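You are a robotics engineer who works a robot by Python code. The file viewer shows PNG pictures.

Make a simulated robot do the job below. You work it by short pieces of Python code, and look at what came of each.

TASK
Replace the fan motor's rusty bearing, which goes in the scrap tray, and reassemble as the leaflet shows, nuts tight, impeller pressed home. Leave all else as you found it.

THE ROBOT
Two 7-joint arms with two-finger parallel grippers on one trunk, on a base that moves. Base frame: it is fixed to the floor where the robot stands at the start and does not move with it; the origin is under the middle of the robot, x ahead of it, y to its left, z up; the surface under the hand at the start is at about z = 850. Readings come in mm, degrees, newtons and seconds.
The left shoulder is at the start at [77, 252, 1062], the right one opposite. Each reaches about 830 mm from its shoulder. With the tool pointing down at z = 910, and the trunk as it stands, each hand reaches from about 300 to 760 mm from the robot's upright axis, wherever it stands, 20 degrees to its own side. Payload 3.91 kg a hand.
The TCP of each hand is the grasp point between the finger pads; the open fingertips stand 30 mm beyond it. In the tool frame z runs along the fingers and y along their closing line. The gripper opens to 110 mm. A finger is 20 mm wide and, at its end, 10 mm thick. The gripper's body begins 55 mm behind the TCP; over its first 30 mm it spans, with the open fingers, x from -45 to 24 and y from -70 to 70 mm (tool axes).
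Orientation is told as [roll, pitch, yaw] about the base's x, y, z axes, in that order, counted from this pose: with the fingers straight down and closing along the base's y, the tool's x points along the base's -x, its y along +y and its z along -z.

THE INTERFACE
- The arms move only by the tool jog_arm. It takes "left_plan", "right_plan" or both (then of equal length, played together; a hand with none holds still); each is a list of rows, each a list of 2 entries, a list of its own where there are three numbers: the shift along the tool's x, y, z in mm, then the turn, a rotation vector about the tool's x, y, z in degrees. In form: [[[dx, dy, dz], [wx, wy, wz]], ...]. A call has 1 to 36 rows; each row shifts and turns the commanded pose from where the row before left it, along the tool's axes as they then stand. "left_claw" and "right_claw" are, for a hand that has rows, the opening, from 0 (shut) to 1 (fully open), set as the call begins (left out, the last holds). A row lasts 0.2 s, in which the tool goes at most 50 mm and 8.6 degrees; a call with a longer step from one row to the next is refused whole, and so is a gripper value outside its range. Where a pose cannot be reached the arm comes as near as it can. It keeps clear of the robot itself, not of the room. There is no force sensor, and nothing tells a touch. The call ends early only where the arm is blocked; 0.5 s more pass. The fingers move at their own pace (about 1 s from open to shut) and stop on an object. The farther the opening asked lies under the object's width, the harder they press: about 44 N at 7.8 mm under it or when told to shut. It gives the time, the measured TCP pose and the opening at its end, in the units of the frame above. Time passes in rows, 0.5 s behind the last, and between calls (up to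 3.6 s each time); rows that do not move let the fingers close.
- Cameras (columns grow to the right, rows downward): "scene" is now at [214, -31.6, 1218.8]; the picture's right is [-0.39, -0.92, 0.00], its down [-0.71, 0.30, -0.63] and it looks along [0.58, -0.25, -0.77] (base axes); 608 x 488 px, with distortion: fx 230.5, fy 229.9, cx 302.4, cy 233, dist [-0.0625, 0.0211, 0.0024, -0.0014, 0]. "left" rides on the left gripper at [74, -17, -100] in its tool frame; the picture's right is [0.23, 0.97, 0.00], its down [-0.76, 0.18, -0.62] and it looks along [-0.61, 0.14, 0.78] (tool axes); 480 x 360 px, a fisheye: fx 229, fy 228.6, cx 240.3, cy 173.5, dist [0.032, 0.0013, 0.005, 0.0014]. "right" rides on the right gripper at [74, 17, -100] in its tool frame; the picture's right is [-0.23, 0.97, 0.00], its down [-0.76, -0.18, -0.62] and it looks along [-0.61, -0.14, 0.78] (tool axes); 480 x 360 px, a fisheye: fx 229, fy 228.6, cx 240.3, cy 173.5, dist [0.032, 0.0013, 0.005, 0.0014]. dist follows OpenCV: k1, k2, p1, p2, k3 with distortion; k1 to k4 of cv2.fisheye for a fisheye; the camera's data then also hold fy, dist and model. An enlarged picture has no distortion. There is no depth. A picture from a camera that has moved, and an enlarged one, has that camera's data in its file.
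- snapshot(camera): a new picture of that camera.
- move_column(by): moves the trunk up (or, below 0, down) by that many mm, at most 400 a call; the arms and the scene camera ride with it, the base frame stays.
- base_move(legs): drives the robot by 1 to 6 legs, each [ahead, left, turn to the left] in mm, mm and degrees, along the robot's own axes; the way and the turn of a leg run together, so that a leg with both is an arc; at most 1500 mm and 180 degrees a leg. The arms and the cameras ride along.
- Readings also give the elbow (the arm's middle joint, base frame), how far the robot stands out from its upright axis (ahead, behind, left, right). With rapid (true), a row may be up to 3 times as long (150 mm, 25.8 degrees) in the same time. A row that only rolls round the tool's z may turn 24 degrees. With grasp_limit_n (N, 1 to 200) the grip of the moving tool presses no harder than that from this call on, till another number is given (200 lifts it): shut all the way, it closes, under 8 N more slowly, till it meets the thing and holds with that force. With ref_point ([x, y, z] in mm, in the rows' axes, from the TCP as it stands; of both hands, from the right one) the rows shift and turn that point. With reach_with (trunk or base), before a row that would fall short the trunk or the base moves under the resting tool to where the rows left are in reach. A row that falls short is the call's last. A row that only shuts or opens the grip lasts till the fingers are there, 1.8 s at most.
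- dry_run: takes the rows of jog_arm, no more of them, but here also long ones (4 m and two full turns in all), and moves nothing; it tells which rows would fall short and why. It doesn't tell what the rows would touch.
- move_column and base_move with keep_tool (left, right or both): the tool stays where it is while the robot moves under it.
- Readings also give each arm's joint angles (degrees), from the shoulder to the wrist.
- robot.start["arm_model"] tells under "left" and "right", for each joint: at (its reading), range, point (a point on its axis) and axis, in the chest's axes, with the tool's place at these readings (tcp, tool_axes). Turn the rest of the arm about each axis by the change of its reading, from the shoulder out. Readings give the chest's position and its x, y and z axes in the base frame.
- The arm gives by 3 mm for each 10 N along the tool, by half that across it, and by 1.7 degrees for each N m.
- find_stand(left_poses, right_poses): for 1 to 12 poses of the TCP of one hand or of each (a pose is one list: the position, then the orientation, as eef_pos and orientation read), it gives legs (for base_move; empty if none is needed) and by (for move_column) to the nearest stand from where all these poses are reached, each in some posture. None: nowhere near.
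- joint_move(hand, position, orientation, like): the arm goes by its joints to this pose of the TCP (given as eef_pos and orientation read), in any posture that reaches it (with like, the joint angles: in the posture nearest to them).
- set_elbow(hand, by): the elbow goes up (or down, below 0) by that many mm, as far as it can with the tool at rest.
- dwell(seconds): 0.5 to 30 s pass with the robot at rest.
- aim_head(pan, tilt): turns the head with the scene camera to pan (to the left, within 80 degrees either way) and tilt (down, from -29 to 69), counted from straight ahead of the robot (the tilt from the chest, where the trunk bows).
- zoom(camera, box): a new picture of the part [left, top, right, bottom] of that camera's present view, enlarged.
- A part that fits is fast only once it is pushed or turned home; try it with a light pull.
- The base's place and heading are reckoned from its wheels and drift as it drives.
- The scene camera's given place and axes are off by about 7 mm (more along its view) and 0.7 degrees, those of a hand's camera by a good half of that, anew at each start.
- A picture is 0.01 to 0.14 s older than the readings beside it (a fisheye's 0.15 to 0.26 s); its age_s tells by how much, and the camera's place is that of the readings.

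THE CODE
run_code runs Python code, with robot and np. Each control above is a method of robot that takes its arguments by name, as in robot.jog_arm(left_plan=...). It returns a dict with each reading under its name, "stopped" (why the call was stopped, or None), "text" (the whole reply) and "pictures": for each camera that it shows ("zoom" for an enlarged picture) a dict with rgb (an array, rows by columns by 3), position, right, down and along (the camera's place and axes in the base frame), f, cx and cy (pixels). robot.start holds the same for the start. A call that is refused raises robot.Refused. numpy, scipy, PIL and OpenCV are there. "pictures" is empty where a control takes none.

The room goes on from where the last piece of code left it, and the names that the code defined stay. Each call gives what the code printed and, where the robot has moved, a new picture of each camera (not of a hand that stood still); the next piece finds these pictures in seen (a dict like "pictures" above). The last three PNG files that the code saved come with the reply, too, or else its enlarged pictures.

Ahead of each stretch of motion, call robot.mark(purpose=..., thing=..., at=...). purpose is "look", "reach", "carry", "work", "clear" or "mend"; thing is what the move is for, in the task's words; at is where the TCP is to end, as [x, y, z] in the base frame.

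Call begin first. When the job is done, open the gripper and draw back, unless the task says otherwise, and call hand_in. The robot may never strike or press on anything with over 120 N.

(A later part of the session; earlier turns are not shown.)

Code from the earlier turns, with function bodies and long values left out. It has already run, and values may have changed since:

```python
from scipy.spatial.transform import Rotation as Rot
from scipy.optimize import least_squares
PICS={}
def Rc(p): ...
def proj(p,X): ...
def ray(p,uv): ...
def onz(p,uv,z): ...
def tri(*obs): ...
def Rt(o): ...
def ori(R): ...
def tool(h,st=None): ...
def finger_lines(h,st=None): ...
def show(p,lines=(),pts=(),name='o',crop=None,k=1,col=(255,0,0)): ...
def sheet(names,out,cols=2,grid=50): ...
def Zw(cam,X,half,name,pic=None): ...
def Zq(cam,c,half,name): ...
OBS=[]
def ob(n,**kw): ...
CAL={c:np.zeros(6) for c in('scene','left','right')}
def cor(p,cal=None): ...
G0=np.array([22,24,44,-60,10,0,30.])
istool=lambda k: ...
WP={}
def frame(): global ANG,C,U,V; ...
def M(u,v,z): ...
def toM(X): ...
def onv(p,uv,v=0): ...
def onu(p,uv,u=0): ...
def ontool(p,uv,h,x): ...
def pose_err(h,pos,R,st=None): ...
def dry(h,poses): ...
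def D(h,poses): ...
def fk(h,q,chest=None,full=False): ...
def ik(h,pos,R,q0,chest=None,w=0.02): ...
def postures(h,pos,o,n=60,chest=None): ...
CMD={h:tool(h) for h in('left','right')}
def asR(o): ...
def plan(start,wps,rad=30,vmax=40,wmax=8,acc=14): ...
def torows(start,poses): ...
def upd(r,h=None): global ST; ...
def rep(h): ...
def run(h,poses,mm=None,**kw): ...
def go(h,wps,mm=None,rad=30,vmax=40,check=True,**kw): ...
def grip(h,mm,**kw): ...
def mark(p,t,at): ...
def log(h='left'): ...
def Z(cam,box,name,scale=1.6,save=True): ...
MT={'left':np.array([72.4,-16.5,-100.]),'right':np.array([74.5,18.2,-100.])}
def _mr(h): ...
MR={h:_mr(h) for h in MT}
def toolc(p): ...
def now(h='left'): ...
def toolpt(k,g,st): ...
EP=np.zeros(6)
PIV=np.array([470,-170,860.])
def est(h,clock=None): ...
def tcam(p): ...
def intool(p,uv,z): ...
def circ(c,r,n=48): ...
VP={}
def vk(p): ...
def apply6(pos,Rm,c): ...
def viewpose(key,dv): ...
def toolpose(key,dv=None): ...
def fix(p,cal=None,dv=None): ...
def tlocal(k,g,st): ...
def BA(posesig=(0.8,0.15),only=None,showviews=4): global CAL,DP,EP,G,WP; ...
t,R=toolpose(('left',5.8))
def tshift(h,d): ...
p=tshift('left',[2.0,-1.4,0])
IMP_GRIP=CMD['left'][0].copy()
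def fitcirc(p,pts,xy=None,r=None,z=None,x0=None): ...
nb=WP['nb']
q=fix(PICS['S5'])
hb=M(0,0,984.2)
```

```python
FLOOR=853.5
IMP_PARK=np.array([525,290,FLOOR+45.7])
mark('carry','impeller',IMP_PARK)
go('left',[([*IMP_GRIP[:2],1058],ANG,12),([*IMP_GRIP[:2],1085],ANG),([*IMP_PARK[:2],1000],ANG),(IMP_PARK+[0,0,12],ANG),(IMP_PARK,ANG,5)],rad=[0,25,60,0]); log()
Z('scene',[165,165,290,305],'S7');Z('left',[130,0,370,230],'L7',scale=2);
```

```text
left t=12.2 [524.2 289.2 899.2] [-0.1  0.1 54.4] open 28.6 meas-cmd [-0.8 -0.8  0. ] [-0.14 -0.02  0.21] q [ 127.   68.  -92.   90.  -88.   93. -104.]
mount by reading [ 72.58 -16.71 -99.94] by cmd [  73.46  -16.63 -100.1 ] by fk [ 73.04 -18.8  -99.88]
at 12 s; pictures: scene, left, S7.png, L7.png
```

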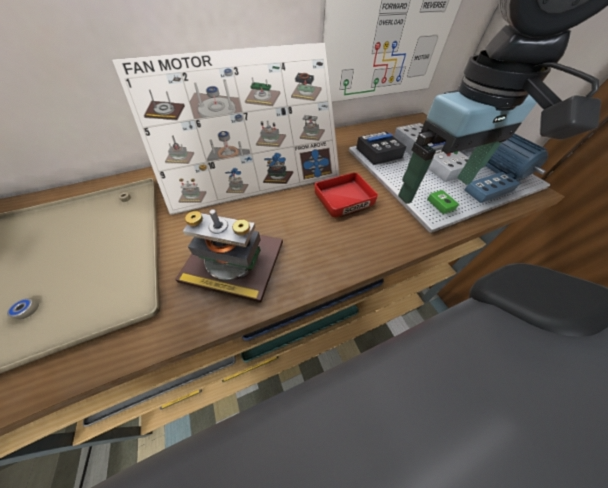

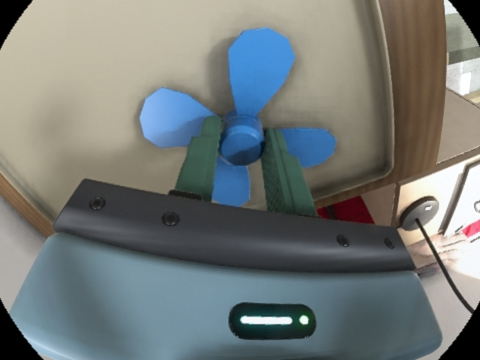

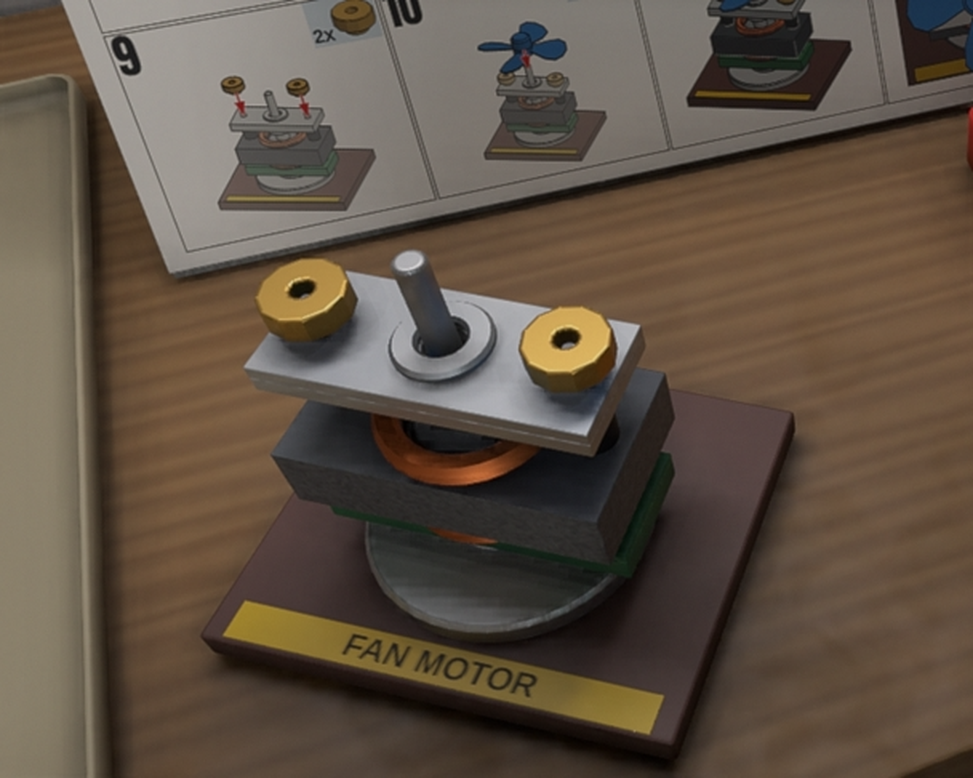

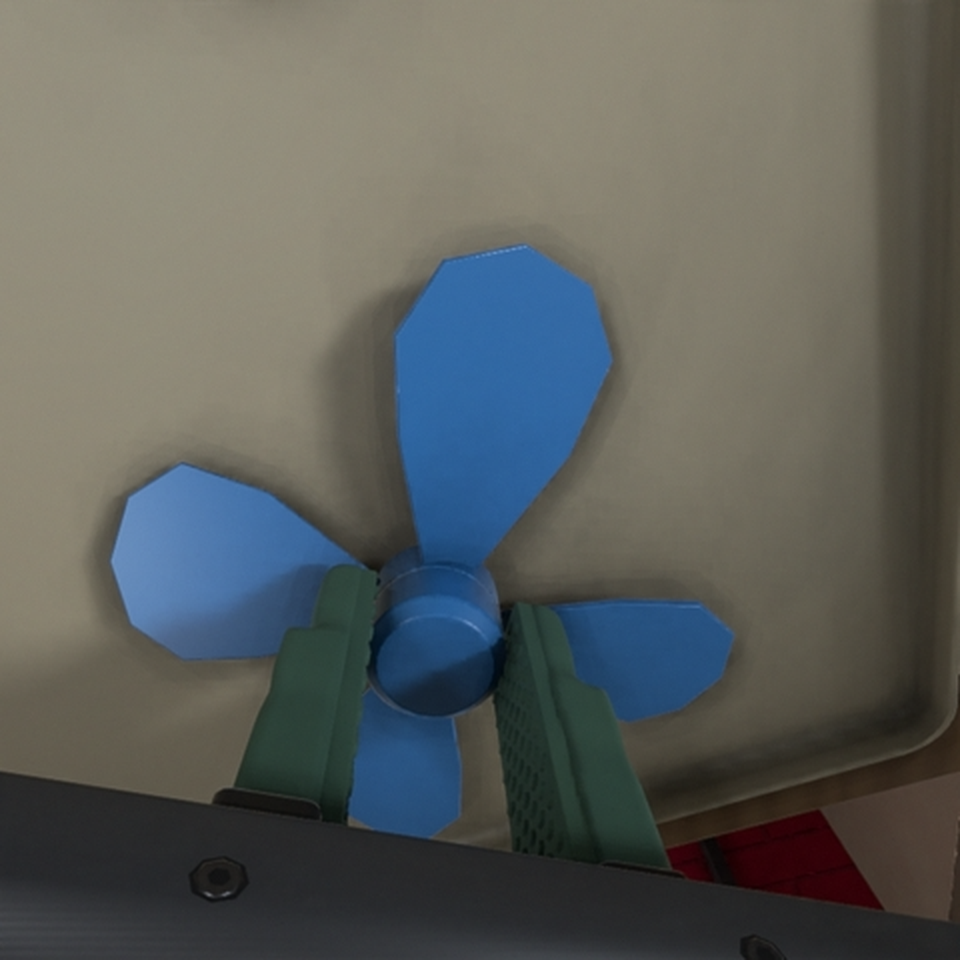

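```python
Z('scene',[175,195,265,267],'S8',scale=2)
Zq('scene',(228,285),42,'s8_lab')
```

```text
at 12 s; pictures: S8.png
```

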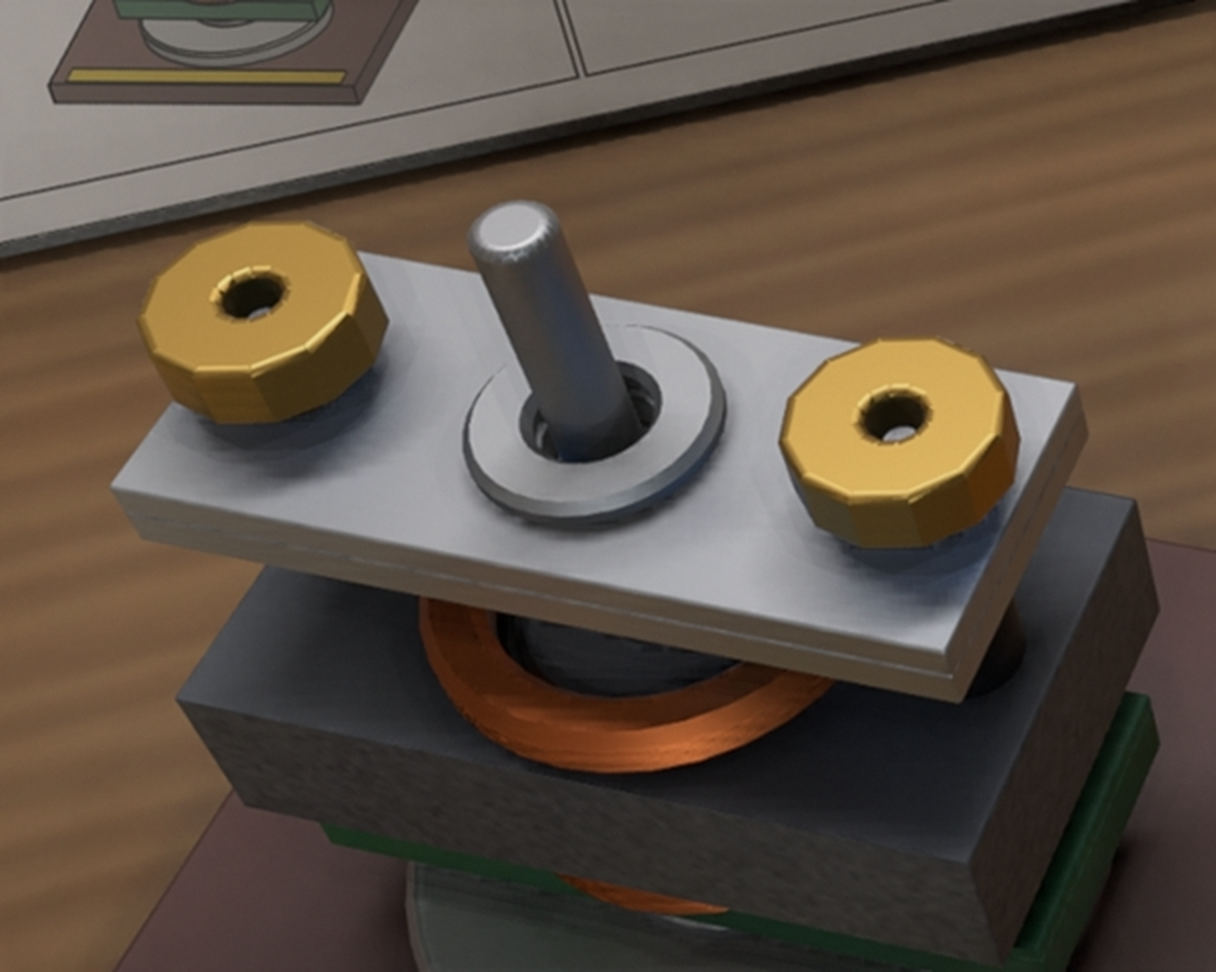

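```python
ob('S7',labNL=(222,637,1.5),labFL=(244,601,1.5),labNR=(652,733,1.5),labFR=(665,697,1.5))
ob('S8',nutL=(252,293,2),stFRt=(967,863,2),stBRt=(1136,499,2),plFRt=(947,655,2),plFRb=(961,701,2))
def resect(pics,pts,sig=(1.0,0.2)):
    """pose of one view from known landmarks; pts: [(picname,uv,X,sigma)]"""
    key=vk(PICS[pts[0][0]]); fix(PICS[pts[0][0]])
    def f(dv): return np.r_[np.ravel([(proj(fix(PICS[n],dv=dv),X)-uv)/s for n,uv,X,s in pts]),dv/([sig[0]]*3+[sig[1]]*3)]
    s=least_squares(f,np.zeros(6)); DP[key]=s.x; return s.x,np.abs(s.fun[:-6]).max()
def resect_obs(key): return resect(None,[(o[0],o[1],WP[o[2]],o[3]) for o in OBS if vk(PICS[o[0]])==key and o[2] in WP])
print(resect_obs(('scene',12.2)))
q=fix(PICS['S8'])
for c,vs in (((252,293),[(193,374),(255,376),(313,351),(348,314),(146,349),(139,317)]),((895,415),[(849,503),(912,501),(968,477),(1003,436),(803,480),(781,441)])):
    cc=onz(q,c,966.9); print('nut',toM(cc))
    for v in vs:
        d=onz(q,v,966.3)-cc; print('   r %.1f ang %.1f mod30 %.1f'%(np.hypot(*d[:2]),np.degrees(np.arctan2(d[1],d[0])),np.degrees(np.arctan2(d[1],d[0]))%30))
print('shaft top',onv(q,(514,227)), 'plate',[toM(onz(q,uv,952.3)) for uv in [(113,490),(947,655),(1076,384)]])
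print('nut head bottom',onv(q,(880,547),-12.6),onv(q,(240,424),-12))
```

```text
(array([-0.42,  0.2 ,  0.89,  0.02, -0.  , -0.02]), np.float64(1.480636532791929))
nut [ 39.69   0.18 966.9 ]
   r 12.5 ang 142.4 mod30 22.4
   r 13.0 ang 174.8 mod30 24.8
   r 12.6 ang -155.0 mod30 25.0
   r 12.0 ang -125.6 mod30 24.4
   r 12.8 ang 107.7 mod30 17.7
   r 12.7 ang 82.6 mod30 22.6
nut [-39.99   0.11 966.9 ]
   r 12.7 ang 143.4 mod30 23.4
   r 12.6 ang 174.9 mod30 24.9
   r 12.7 ang -154.9 mod30 25.1
   r 12.6 ang -124.1 mod30 25.9
   r 12.6 ang 113.5 mod30 23.5
   r 12.7 ang 83.0 mod30 23.0
shaft top [ -0.08   0.   987.37] plate [array([ 51.24, -20.69, 952.3 ]), array([-51.7 , -20.43, 952.3 ]), array([-51.22,  21.06, 952.3 ])]
nut head bottom [-41.9  -12.6  959.16] [ 37.78 -12.   957.89]
at 12 s; pictures: none, as the robot has not moved
```

```python
print('hub in tool',intool(PICS['L6'],(424,905),16))
mark('clear','impeller',IMP_PARK)
grip('left',36)
Z('left',[130,0,370,230],'L8',scale=2)
OFF=np.array([-0.3,-1.0,0])
hov=M(40,0,1012)+OFF
mark('reach','left nut',hov)
go('left',[(IMP_PARK+[0,0,30],ANG),([*IMP_PARK[:2],1010],ANG-5),(hov+[0,20,35],-51),(hov,-51,15)],rad=[0,50,20]); log()
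Z('left',[150,20,330,200],'L9',scale=2);Z('scene',[150,165,290,305],'S9');
```

```text
hub in tool [-0.96 -0.15 16.  ]
left t=12.7 [524.2 290.  898. ] [-0.1  0.1 54.4] open 36.4 meas-cmd [-0.8  0.  -1.2] [-0.14 -0.02  0.21] q [ 126.   68.  -92.   90.  -88.   92. -104.]
left t=17.2 [ 498.9 -143.9 1012.3] [  0.1   0.2 -50.6] open 36.4 meas-cmd [ 1.63 -0.65  0.3 ] [0.22 0.05 0.4 ] q [ 136.   16.  -83.   89.  -77.  101. -155.]
mount by reading [ 73.79 -15.98 -98.47] by cmd [ 71.8  -15.81 -99.  ] by fk [ 73.69 -15.69 -98.27]
at 17 s; pictures: scene, left, L8.png, L9.png, S9.png
```

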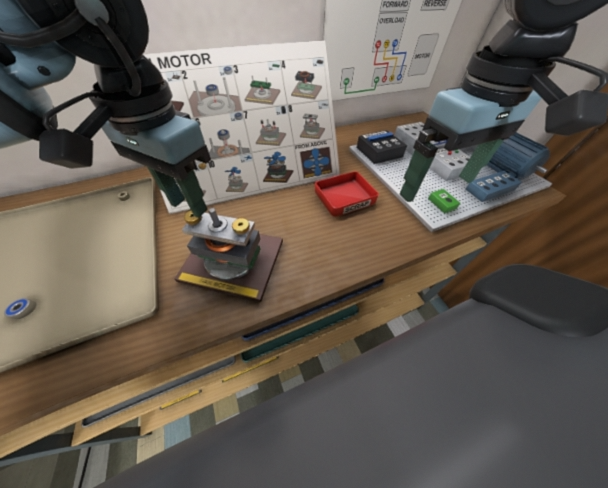

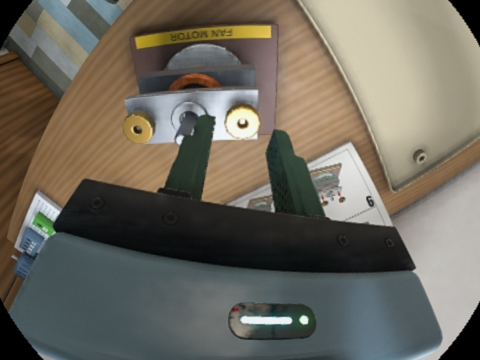

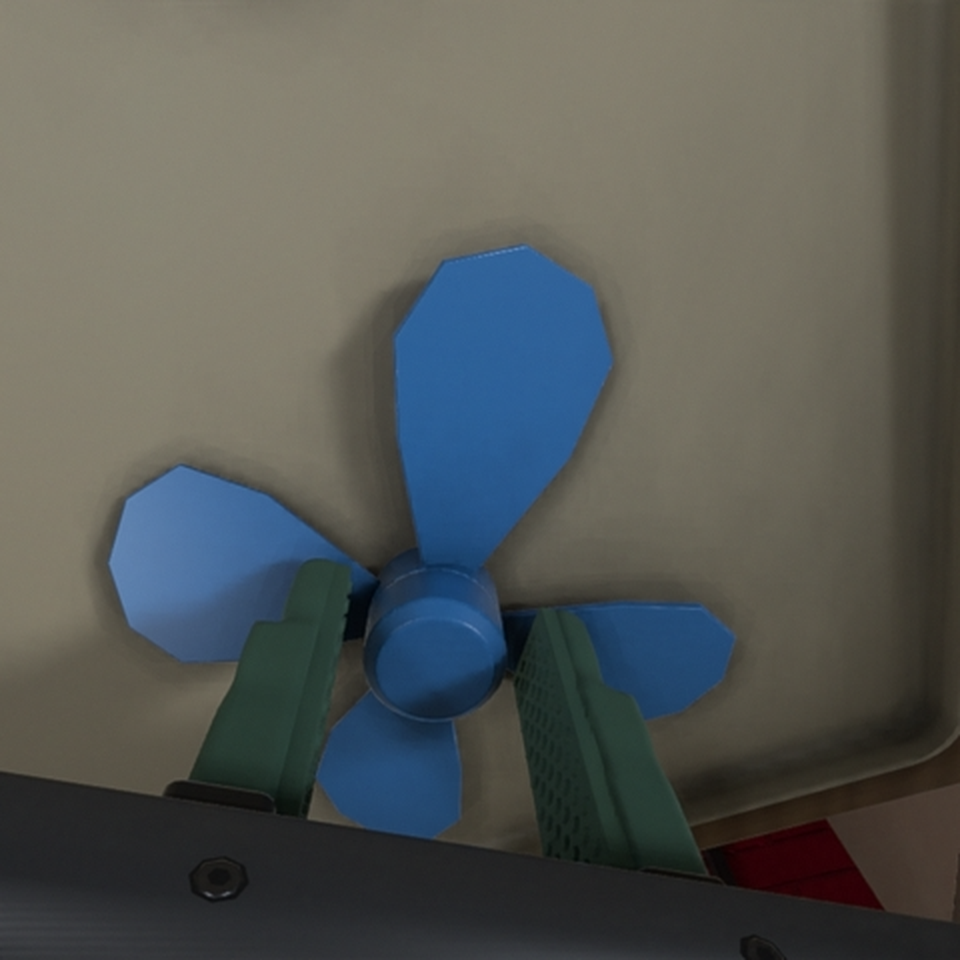

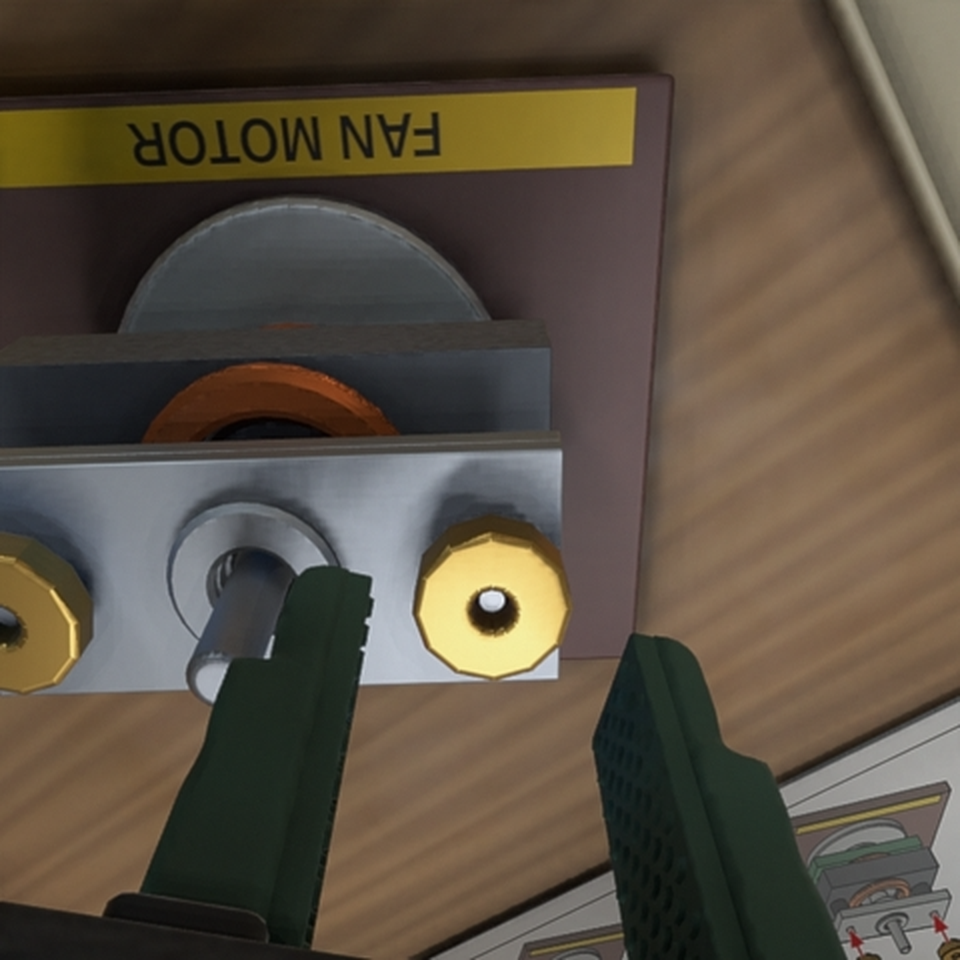

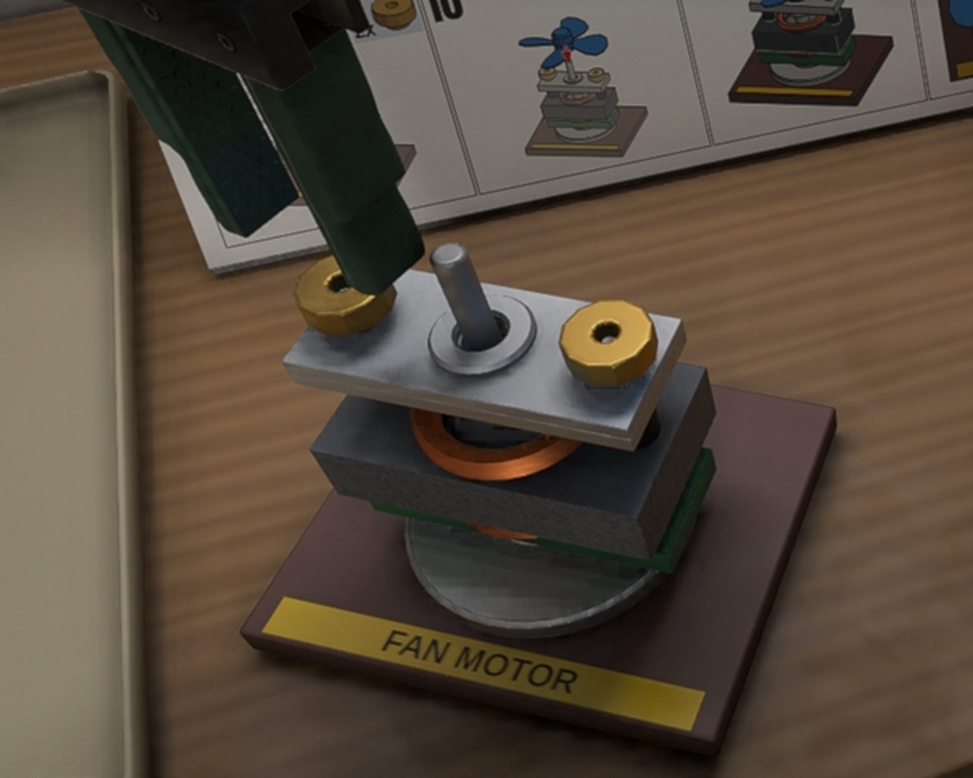

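```python
Z('left',[115,10,295,160],'L10',scale=2.2)
Zq('scene',(150,140),45,'s10_ls');Zq('scene',(190,205),28,'s10_lt');Zq('left',(420,158),25,'l10_sock');Zq('left',(242,128),45,'l10_nut')
sheet(['s10_ls','s10_lt','l10_sock','l10_nut'],'a')
```

```text
at 17 s; pictures: L10.png, a.png
```

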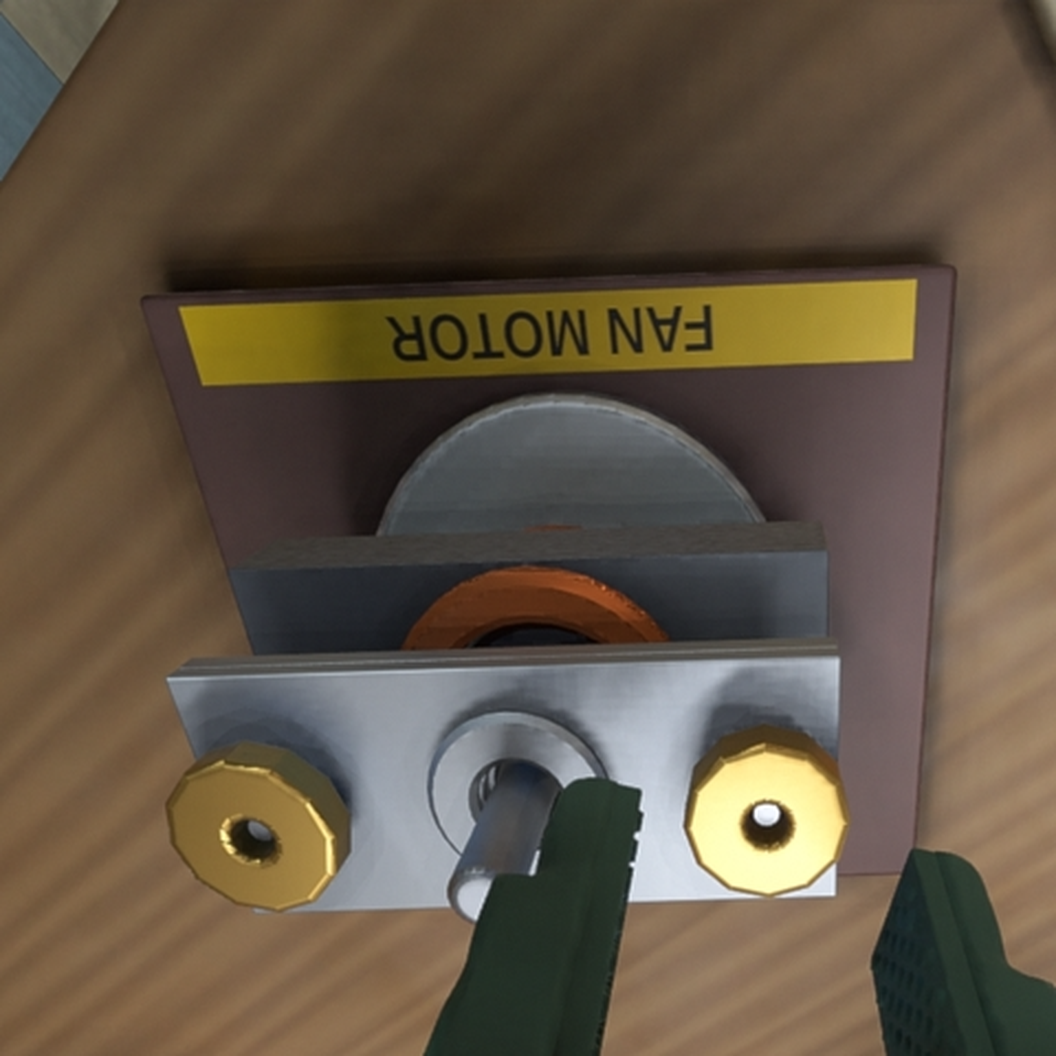

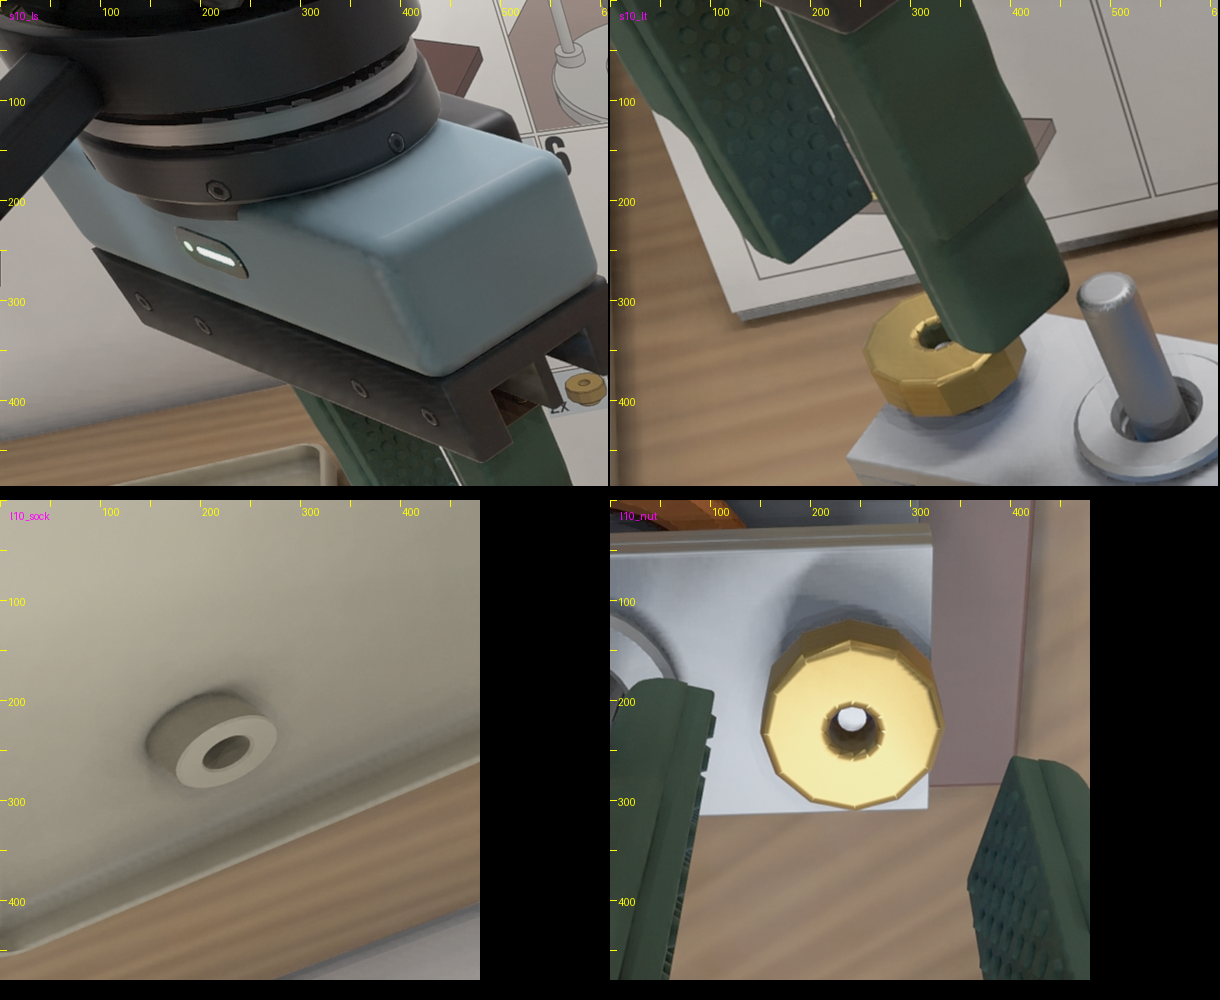

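```python
ob('L10',labNR=(179,306),labFR=(202,386),labNL=(917,279),labFL=(913,359),nutL=(768,823,2),nutR=(252,838,2),plFRt=(166,678,2),plFLt=(840,657,2),plBLt=(836,895,2),stFRt=(228,570,3),stFLt=(828,551,2))
ob('l10_nut',nutL=(243,230),plFLt=(322,45),plBLt=(318,308),Lt_mp=(104,190,2),Lt_pp=(402,255,2),Lt_pm=(357,383,3)); ob('l10_sock',sock=(226,252))
ob('S8',nutR=(895,415,2),plFLt=(113,490,2),stFLt=(177,700,2),plBRt=(1076,384,2),shaft=(514,227,2))
ob('S1',plFLt=(176,291,2),stFLt=(173,432,2)); ob('r_a',stFLt=(207,408,2)); ob('R3',plBRt=(594,670,3))
ob('S9',labNL=(262,633,1.5),labFL=(284,597,1.5),labNR=(695,729,1.5),labFR=(706,692,1.5),nutR=(606,332,1.5),plFRt=(632,429,1.5),plFLt=(283,362,1.5),plBRt=(683,318,1.5),stFLt=(310,451,1.5))
ob('s10_ls',Ls_pb=(144,301),Ls_pa=(204,325),Ls_ma=(360,388),Ls_mb=(430,416)); ob('s10_lt',Lt_pp=(179,263,2),lf9=(148,279),plFLt=(237,457))
OBS[:]=[o for o in OBS if o[2]!='shaft' and not(o[2]=='hub' and o[0]=='L4b')]
BA(only=['hub','nutL','nutR','nb','sock','labNL','plFLt','plBLt','plFRt','plBRt'],showviews=9)
def frame():
    global C,U,V,ANG
    d=(WP['labNL']-WP['labNR'])+(WP['labFL']-WP['labFR']); d[2]=0; U=d/np.linalg.norm(d); V=np.array([U[1],-U[0],0]); ANG=np.degrees(np.arctan2(U[1],U[0]))
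    C=(WP['nutL']+WP['nutR'])/2; C[2]=0; print(C,ANG,toM(WP['nutL']),toM(WP['nutR']))
frame()
t,R=toolpose(('left',17.2)); print('nut in tool',R.T@(WP['nutL']-t),'tool-cmd',t-CMD['left'][0], intool(PICS['l10_nut'],(243,230),t[2]-WP['nutL'][2]))
```

```text
code29:51: RuntimeWarning: invalid value encountered in sqrt
  sd=np.sqrt(np.diag(np.linalg.inv(s.jac.T@s.jac))); cs,gs,_,_,Ws=unpack(sd)
scene [ 1.28  1.56 -8.01 -0.1   0.37 -0.26] +- [0.6  0.61 0.58 0.11 0.09 0.09]
left [-1.92  2.31  0.4   0.2   0.14  0.17] +- [0.03  nan 0.18 0.06 0.03 0.05]
right [-1.92  3.32  5.38  0.09  0.04  0.23] +- [0.13 0.12 0.19 0.09 0.07 0.06]
G [ 23.31  25.15  45.83 -64.15   9.69   0.68  29.78] EP [-0.45  1.13 -0.07 -0.05  0.03  0.01]
hub [ 473.33 -174.99 1004.2 ] [0.51 0.4  0.56]
labNL [464.75 -79.4  864.13] [0.52 0.46 0.63]
nb [508.66 165.59 868.55] [0.86 1.04 1.02]
nutL [ 497.42 -142.47  966.87] [0.54 0.38 0.56]
nutR [ 451.46 -206.69  965.61] [0.49 0.42 0.6 ]
plBLt [ 440.26 -100.18 1112.11] [0.12 0.    nan]
plBRt [ 461.47 -228.86  952.69] [0.61 0.42 0.65]
plFLt [ 488.31 -120.34  951.53] [0.44 0.34 0.62]
plFRt [ 427.2  -204.78  952.52] [0.47 0.37 0.54]
sock [749.64  31.51 866.49] [1.85 1.07 1.5 ]
('scene', 2.4) [-0.03 -0.13 -0.15  0.01  0.   -0.06] [ 214.32  -31.48 1217.8 ]
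('left', 4.7) [-0.31 -0.84 -0.24  0.19 -0.03 -0.17] [ 472.68 -174.61 1078.91] [-0.16  0.16 54.55]
('right', 4.7) [ 0.16 -0.15  0.58  0.09  0.    0.04] [ 376.95 -494.29 1033.97] [ 0.04 -0.02  0.11]
('scene', 4.7) [ 0.62  0.41  0.3   0.02 -0.08  0.09] [ 214.85 -203.93 1217.11]
('left', 5.8) [ 1.5   1.41 -0.85 -0.02  0.1  -0.  ] [ 472.91 -173.23 1020.31] [ 0.06  0.04 54.59]
('scene', 5.8) [-1.14 -0.22 -0.56 -0.04  0.14 -0.05] [ 215.47 -203.57 1218.17]
('scene', 12.2) [-0.42  0.2   0.89  0.02 -0.   -0.02] [ 214.94 -204.47 1219.39]
('left', 17.2) [0. 0. 0. 0. 0. 0.] [ 498.11 -142.6  1010.64] [  0.05   0.29 -50.77]
('scene', 17.2) [0. 0. 0. 0. 0. 0.] [ 215.5 -204.7 1216.3]
rms 2.369101903288078
  bad l3_hub hub [ 0.48 -5.34]
  bad L4b Lt_mp [-4.85  1.92]
  bad L10 labNR [-6.22  8.73]
  bad L10 labFR [-4.95  6.25]
  bad L10 labNL [-4.99  6.03]
  bad L10 labFL [-4.41  5.36]
  bad L10 nutL [-7.79  9.69]
  bad L10 nutR [-1.38  9.32]
  bad L10 plFRt [-10.54   8.67]
  bad L10 plFLt [-1.67  4.85]
  bad L10 stFRt [-6.9  11.15]
  bad l10_nut nutL [-8.28  8.79]
  bad l10_nut plFLt [-0.97  5.02]
  bad l10_sock sock [4.98 3.24]
  bad S8 nutR [-3.26  5.04]
  bad S8 stFLt [-5.65  2.35]
  bad S1 stFLt [-3.82  3.87]
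  bad S9 labNR [-4.38  2.22]
  bad S9 plFRt [-3.74  2.42]
  bad s10_ls Ls_pb [-1.63  7.54]
  bad s10_ls Ls_pa [-2.62  7.75]
  bad s10_ls Ls_ma [-3.05  8.56]
  bad s10_ls Ls_mb [-3.53  9.07]
  bad s10_lt Lt_pp [-3.36 10.88]
  bad s10_lt lf9 [-2.09 -2.41]
  bad s10_lt plFLt [-1.64  3.88]
[ 474.44 -174.58    0.  ] 54.1878103394832 [ 39.48  -0.16 966.87] [-39.48   0.16 965.61]
nut in tool [ 0.31 -0.49 43.78] tool-cmd [ 0.84  0.66 -1.36] [ 1.85  0.31 43.77]
at 17 s; pictures: none, as the robot has not moved
```

```python
OBS[:]=[o for o in OBS if o[2]!='plBLt']; WP.pop('plBLt')
BA(only=['hub','nutL','nutR','nb','sock','labNL','plFLt','plFRt','plBRt'],showviews=14); frame()
t,R=toolpose(('left',17.2)); print('nut in tool',R.T@(WP['nutL']-t),'tool-cmd',t-CMD['left'][0], intool(PICS['l10_nut'],(243,230),t[2]-WP['nutL'][2]))
```

```text
scene [ 0.66  2.12 -7.47 -0.1   0.41 -0.21] +- [0.63 0.76 0.9  0.11 0.09 0.09]
left [-2.03  2.16  0.73  0.22  0.19  0.15] +- [0.13 0.39 0.54 0.09 0.06 0.05]
right [-1.88  3.17  5.71  0.1   0.02  0.23] +- [0.14 0.4  0.54 0.11 0.07 0.06]
G [ 23.19  25.17  45.87 -63.77   9.68   0.67  30.06] EP [-0.56  0.85 -0.01 -0.05  0.    0.01]
hub [ 474.13 -174.5  1003.23] [0.59 0.54 0.79]
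labNL [465.11 -78.95 863.02] [0.65 0.65 0.83]
nb [509.44 166.36 867.3 ] [0.98 1.25 1.15]
nutL [ 498.15 -142.19  965.82] [0.6  0.55 0.76]
nutR [ 451.41 -206.85  965.71] [0.59 0.52 0.8 ]
plBRt [ 461.75 -228.51  951.43] [0.68 0.53 0.85]
plFLt [ 488.39 -120.72  951.45] [0.6  0.57 0.79]
plFRt [ 427.75 -204.57  951.42] [0.55 0.5  0.76]
sock [750.82  31.79 864.94] [1.9  1.22 1.59]
('left', 0.0) [ 0.58  0.59  0.18 -0.17  0.05 -0.13] [ 431.33   22.51 1010.75] [ 0.02 -0.01  0.07]
('right', 0.0) [-0.24 -0.24  0.18  0.05  0.04 -0.06] [ 375.56 -322.74 1034.17] [ 0.01 -0.04  0.04]
('scene', 0.0) [ 0.57 -0.24  0.02 -0.01 -0.04 -0.06] [ 213.96  -32.21 1218.93]
('left', 2.4) [ 0.28 -0.21  0.37 -0.04 -0.28  0.53] [ 473.51   -2.53 1078.54] [ 0.09  0.13 53.84]
('scene', 2.4) [ 0.04 -0.27 -0.3  -0.02  0.01 -0.05] [ 214.3   -31.55 1218.  ]
('left', 4.7) [-0.7  -0.72  0.15  0.2  -0.05 -0.13] [ 473.21 -174.48 1078.67] [-0.15  0.18 54.51]
('right', 4.7) [ 0.02 -0.16  0.83  0.11 -0.01  0.05] [ 377.02 -494.48 1033.74] [0.04 0.   0.09]
('scene', 4.7) [ 0.73  0.    0.09 -0.01 -0.07  0.05] [ 214.97 -204.09 1217.53]
('left', 5.8) [ 1.42  1.1  -0.34 -0.05  0.07  0.01] [ 473.11 -173.17 1019.76] [ 0.05  0.01 54.55]
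('scene', 5.8) [-0.78 -0.09 -0.36 -0.02  0.1  -0.06] [ 215.35 -203.92 1217.93]
('scene', 12.2) [-0.29  0.08  0.29  0.02  0.02  0.01] [ 214.63 -204.48 1219.93]
('left', 17.2) [-0.63  1.19 -0.32 -0.05  0.07 -0.07] [ 498.46 -143.47 1011.69] [  0.07   0.25 -50.67]
('scene', 17.2) [-0.25  0.6   0.17  0.04  0.02  0.09] [ 215.27 -204.33 1215.79]
rms 1.048274707820142
  bad L4b Lt_mp [-4.91  1.85]
[ 474.78 -174.52    0.  ] 54.20490439048791 [ 39.9    0.05 965.82] [-39.9   -0.05 965.71]
nut in tool [ 0.99  0.52 45.87] tool-cmd [ 1.19 -0.22 -0.31] [ 1.02  0.56 45.86]
at 17 s; pictures: none, as the robot has not moved
```

```python
NUTL=tshift('left',[1.0,0.55,25.4]); print(NUTL)
mark('reach','left nut',NUTL)
go('left',[(NUTL,-51)],vmax=12)
grip('left',0)
Z('left',[195,90,290,185],'L11',scale=1.5)
def yawof(h): return YAW[h]
YAW={'left':-51.}
def roll(h,steps,dz=0,mm=None,**kw):
    """steps: yaw changes per row (anticlockwise from above +)"""
    p=CMD[h][0].copy(); y=YAW[h]; poses=[]
    dzs=dz if np.ndim(dz) else [dz]*len(steps)
    for s,d in zip(steps,dzs):
        y+=s; p=p+[0,0,d]; poses.append((p,Rt([0,0,y])))
    d=robot.dry_run(**{h+'_plan':torows(CMD[h],poses[:36])})['text']
    if 'every row' not in d: raise RuntimeError(d)
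    YAW[h]=y
    return run(h,poses,mm,**kw)
mark('work','left nut',NUTL)
r=roll('left',[2,4,6,8,8,8,8,8,8]); log(); print(r['text'])
Z('left',[195,90,290,185],'L12',scale=1.5);Z('scene',[150,165,290,305],'S12');
```

```text
[ 497.07 -142.13  986.6 ]
left t=18.1 [ 498.6 -143.7  987. ] [  0.1   0.2 -50.6] open 36.2 meas-cmd [ 1.53 -1.57  0.4 ] [0.22 0.05 0.4 ] q [ 133.   16.  -84.   91.  -79.   99. -154.]
left t=18.7 [ 498.5 -143.7  986.8] [  0.    0.  -50.5] open 23.7 meas-cmd [ 1.43 -1.57  0.2 ] [0.  0.  0.5] q [ 133.   16.  -84.   91.  -79.   99. -154.]
left t=20.9 [ 498.7 -143.3  987. ] [ 0.  -0.1  9.2] open 23.7 meas-cmd [ 1.63 -1.17  0.4 ] [ 0.02 -0.1   0.2 ] q [135.  17. -87.  92. -78.  96. -95.]
mount by reading [  72.84  -16.13 -100.03] by cmd [  71.54  -17.8  -100.3 ] by fk [  72.41  -16.19 -100.3 ]
clock: 20.9
left_eef_pos: [498.7, -143.3, 987.0]
left_orientation: [0.0, -0.1, 9.2]
left_opening: 23.7
left_joint angles: [135.0, 16.6, -87.0, 91.7, -77.5, 96.2, -94.9]
left_elbow: [396.8, 147.1, 1136.0]
right_eef_pos: [375.6, -495.3, 1033.8]
right_orientation: [0.0, -0.1, 0.1]
right_opening: 109.9
right_joint angles: [21.6, 124.0, 27.5, 125.6, 125.3, -81.6, 44.5]
right_elbow: [143.4, -690.3, 1252.8]
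left joints allow a turn about the tool's z of: [70.0, -280.0]
trunk travel left (down, up): [-324.0, 191.0]
robot x, y, heading: [2.2, -171.5, 0.3]
stands out: [545.0, 311.0, 380.0, 601.0]
chest position: [60.7, -174.2, 1073.6]
chest axes: [[0.8461, 0.0024, -0.5329], [-0.0029, 1.0, 0.0], [0.5329, 0.0015, 0.8461]]
head pan, tilt: [-22.8, 50.6]
at 21 s; pictures: scene, left, L11.png, L12.png, S12.png
```

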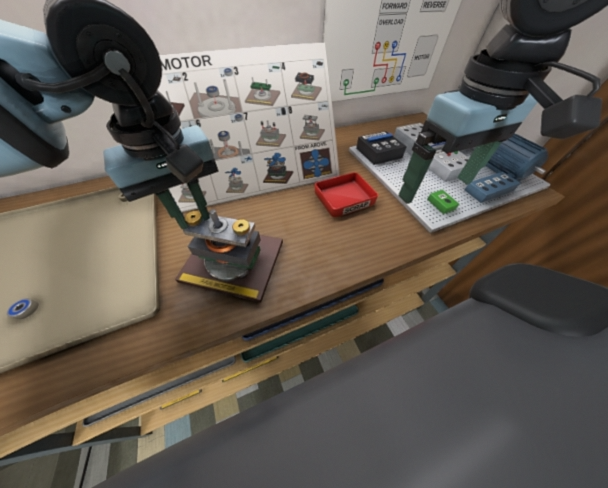

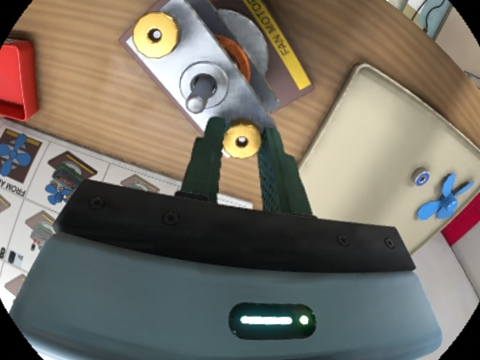

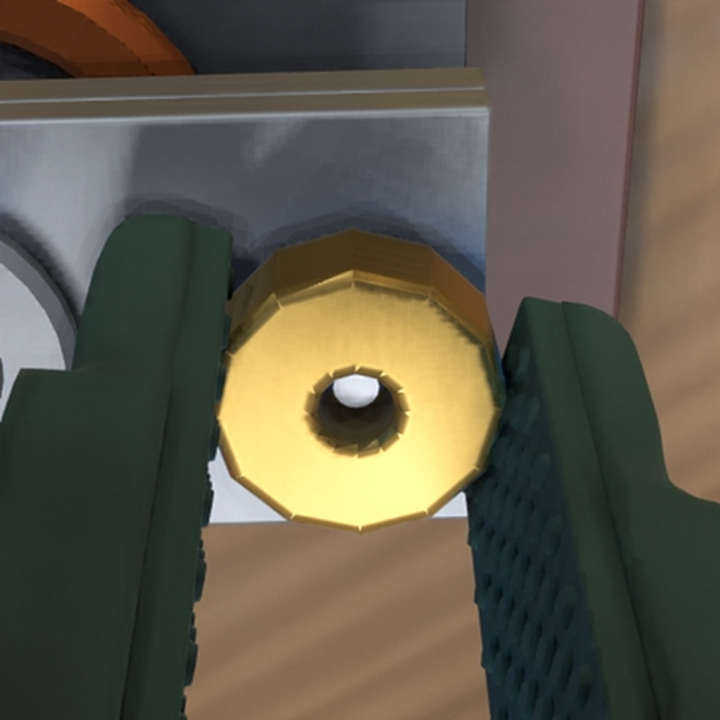

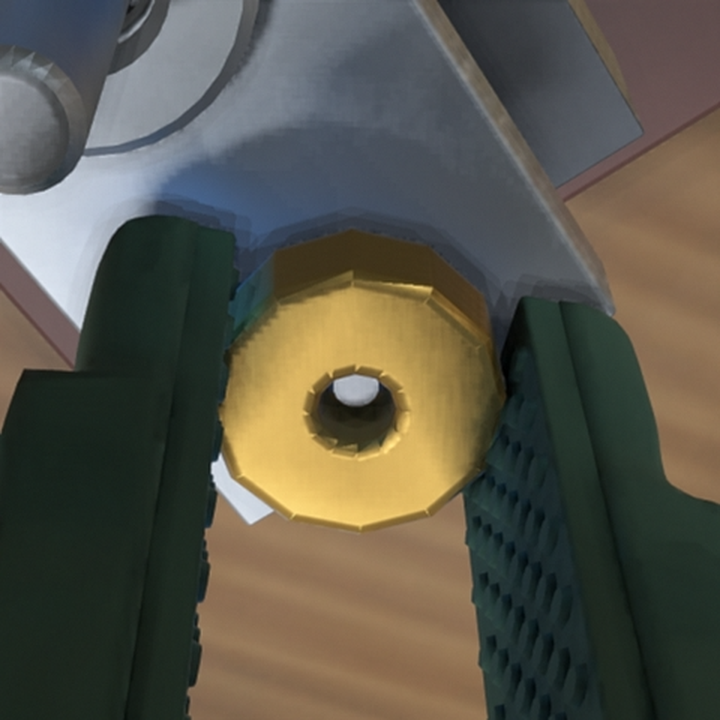

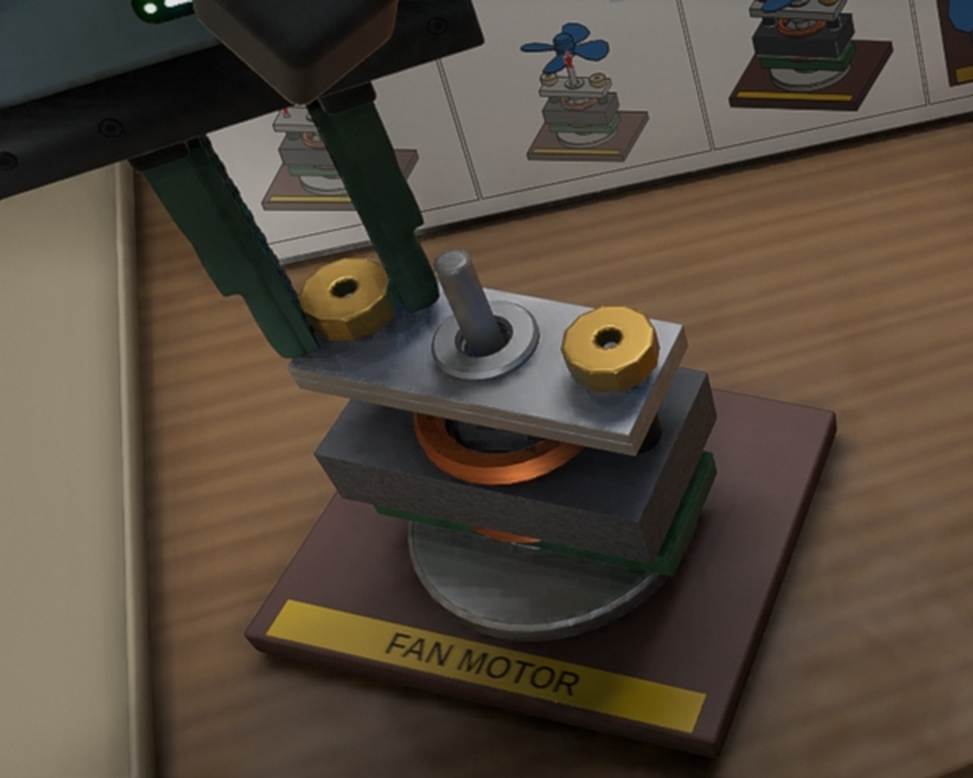

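```python
r=roll('left',[8,16]+[22.2]*10+[16,8],dz=[.5]+[0]*12+[.5]); log()
Z('left',[195,90,290,185],'L13',scale=1.5);Z('scene',[150,165,290,305],'S13');
```

```text
left t=24.0 [ 497.5 -140.7  986.6] [  0.2  -0.2 -80.6] open 23.2 meas-cmd [ 0.43  1.43 -1.  ] [-0.17 -0.23  0.4 ] q [ 159.   12. -118.   92.  -53.   73.  165.]
mount by reading [ 73.48 -15.2  -99.81] by cmd [ 75.06 -15.42 -98.5 ] by fk [ 75.38 -16.64 -98.94]
at 24 s; pictures: scene, left, L13.png, S13.png
```

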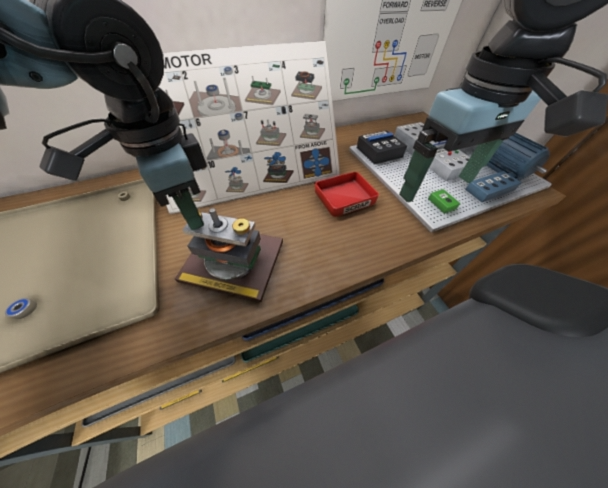

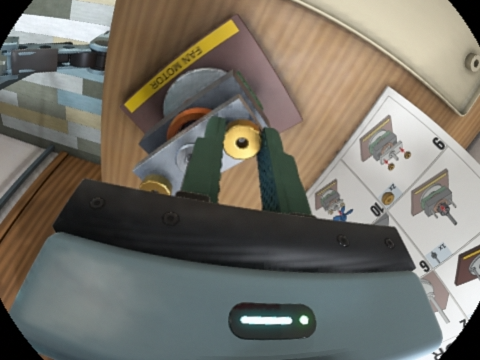

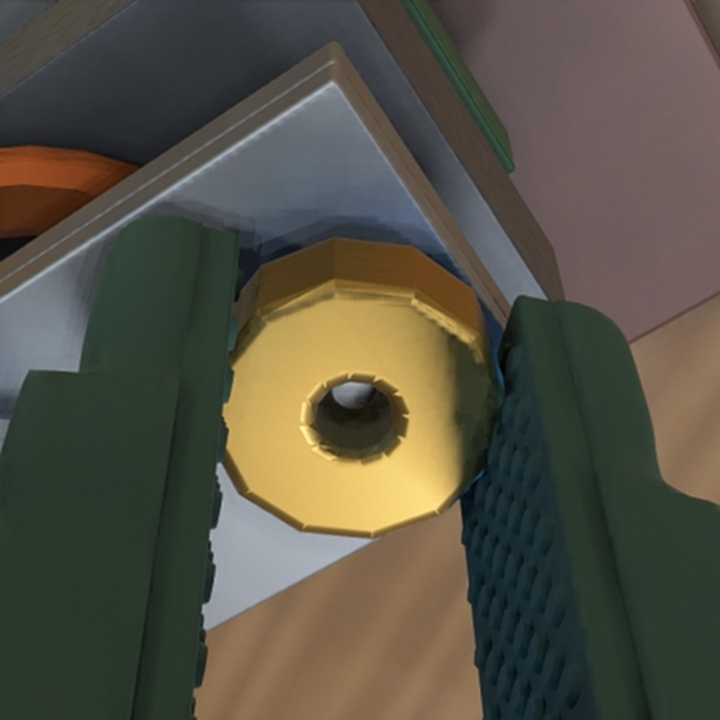

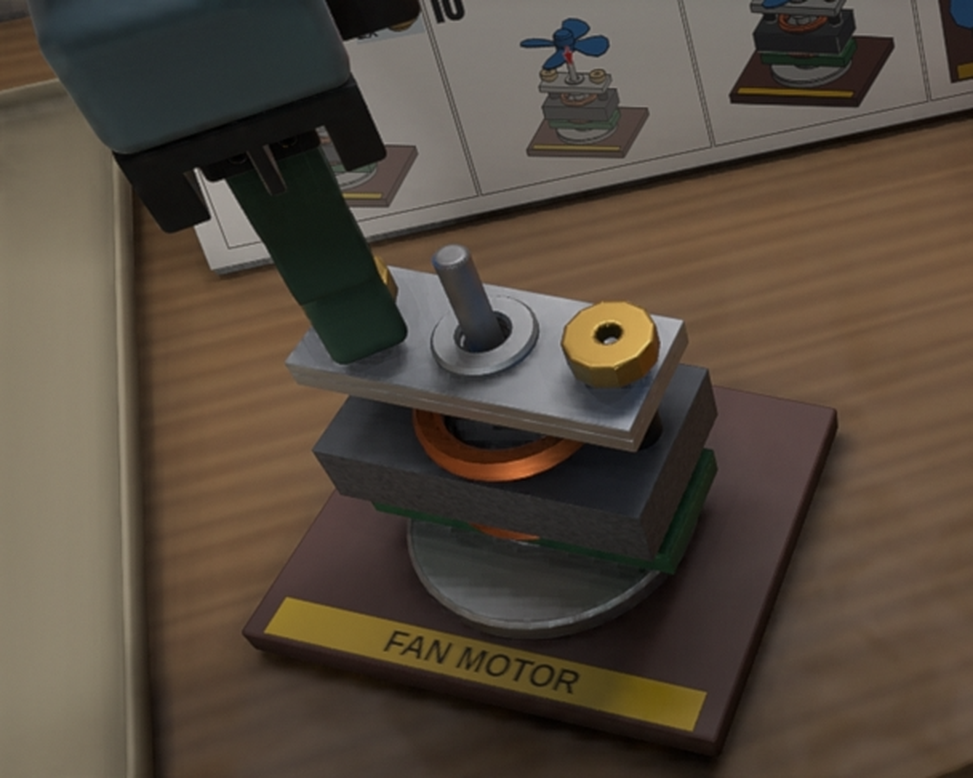

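```python
r=roll('left',[0,0],dz=[1.5,1.5]); log()
Z('left',[195,90,290,185],'L14',scale=1.5);Z('scene',[150,165,290,305],'S14');
```

```text
left t=24.6 [ 497.5 -140.7  986.6] [  0.   -0.2 -80.6] open 23.2 meas-cmd [ 0.43  1.43 -4.  ] [-0.2  -0.03  0.4 ] q [ 159.   12. -118.   92.  -53.   74.  165.]
mount by reading [  72.63  -15.89 -100.45] by cmd [ 74.21 -15.76 -96.2 ] by fk [ 74.19 -17.23 -99.96]
at 25 s; pictures: scene, L14.png, S14.png
```

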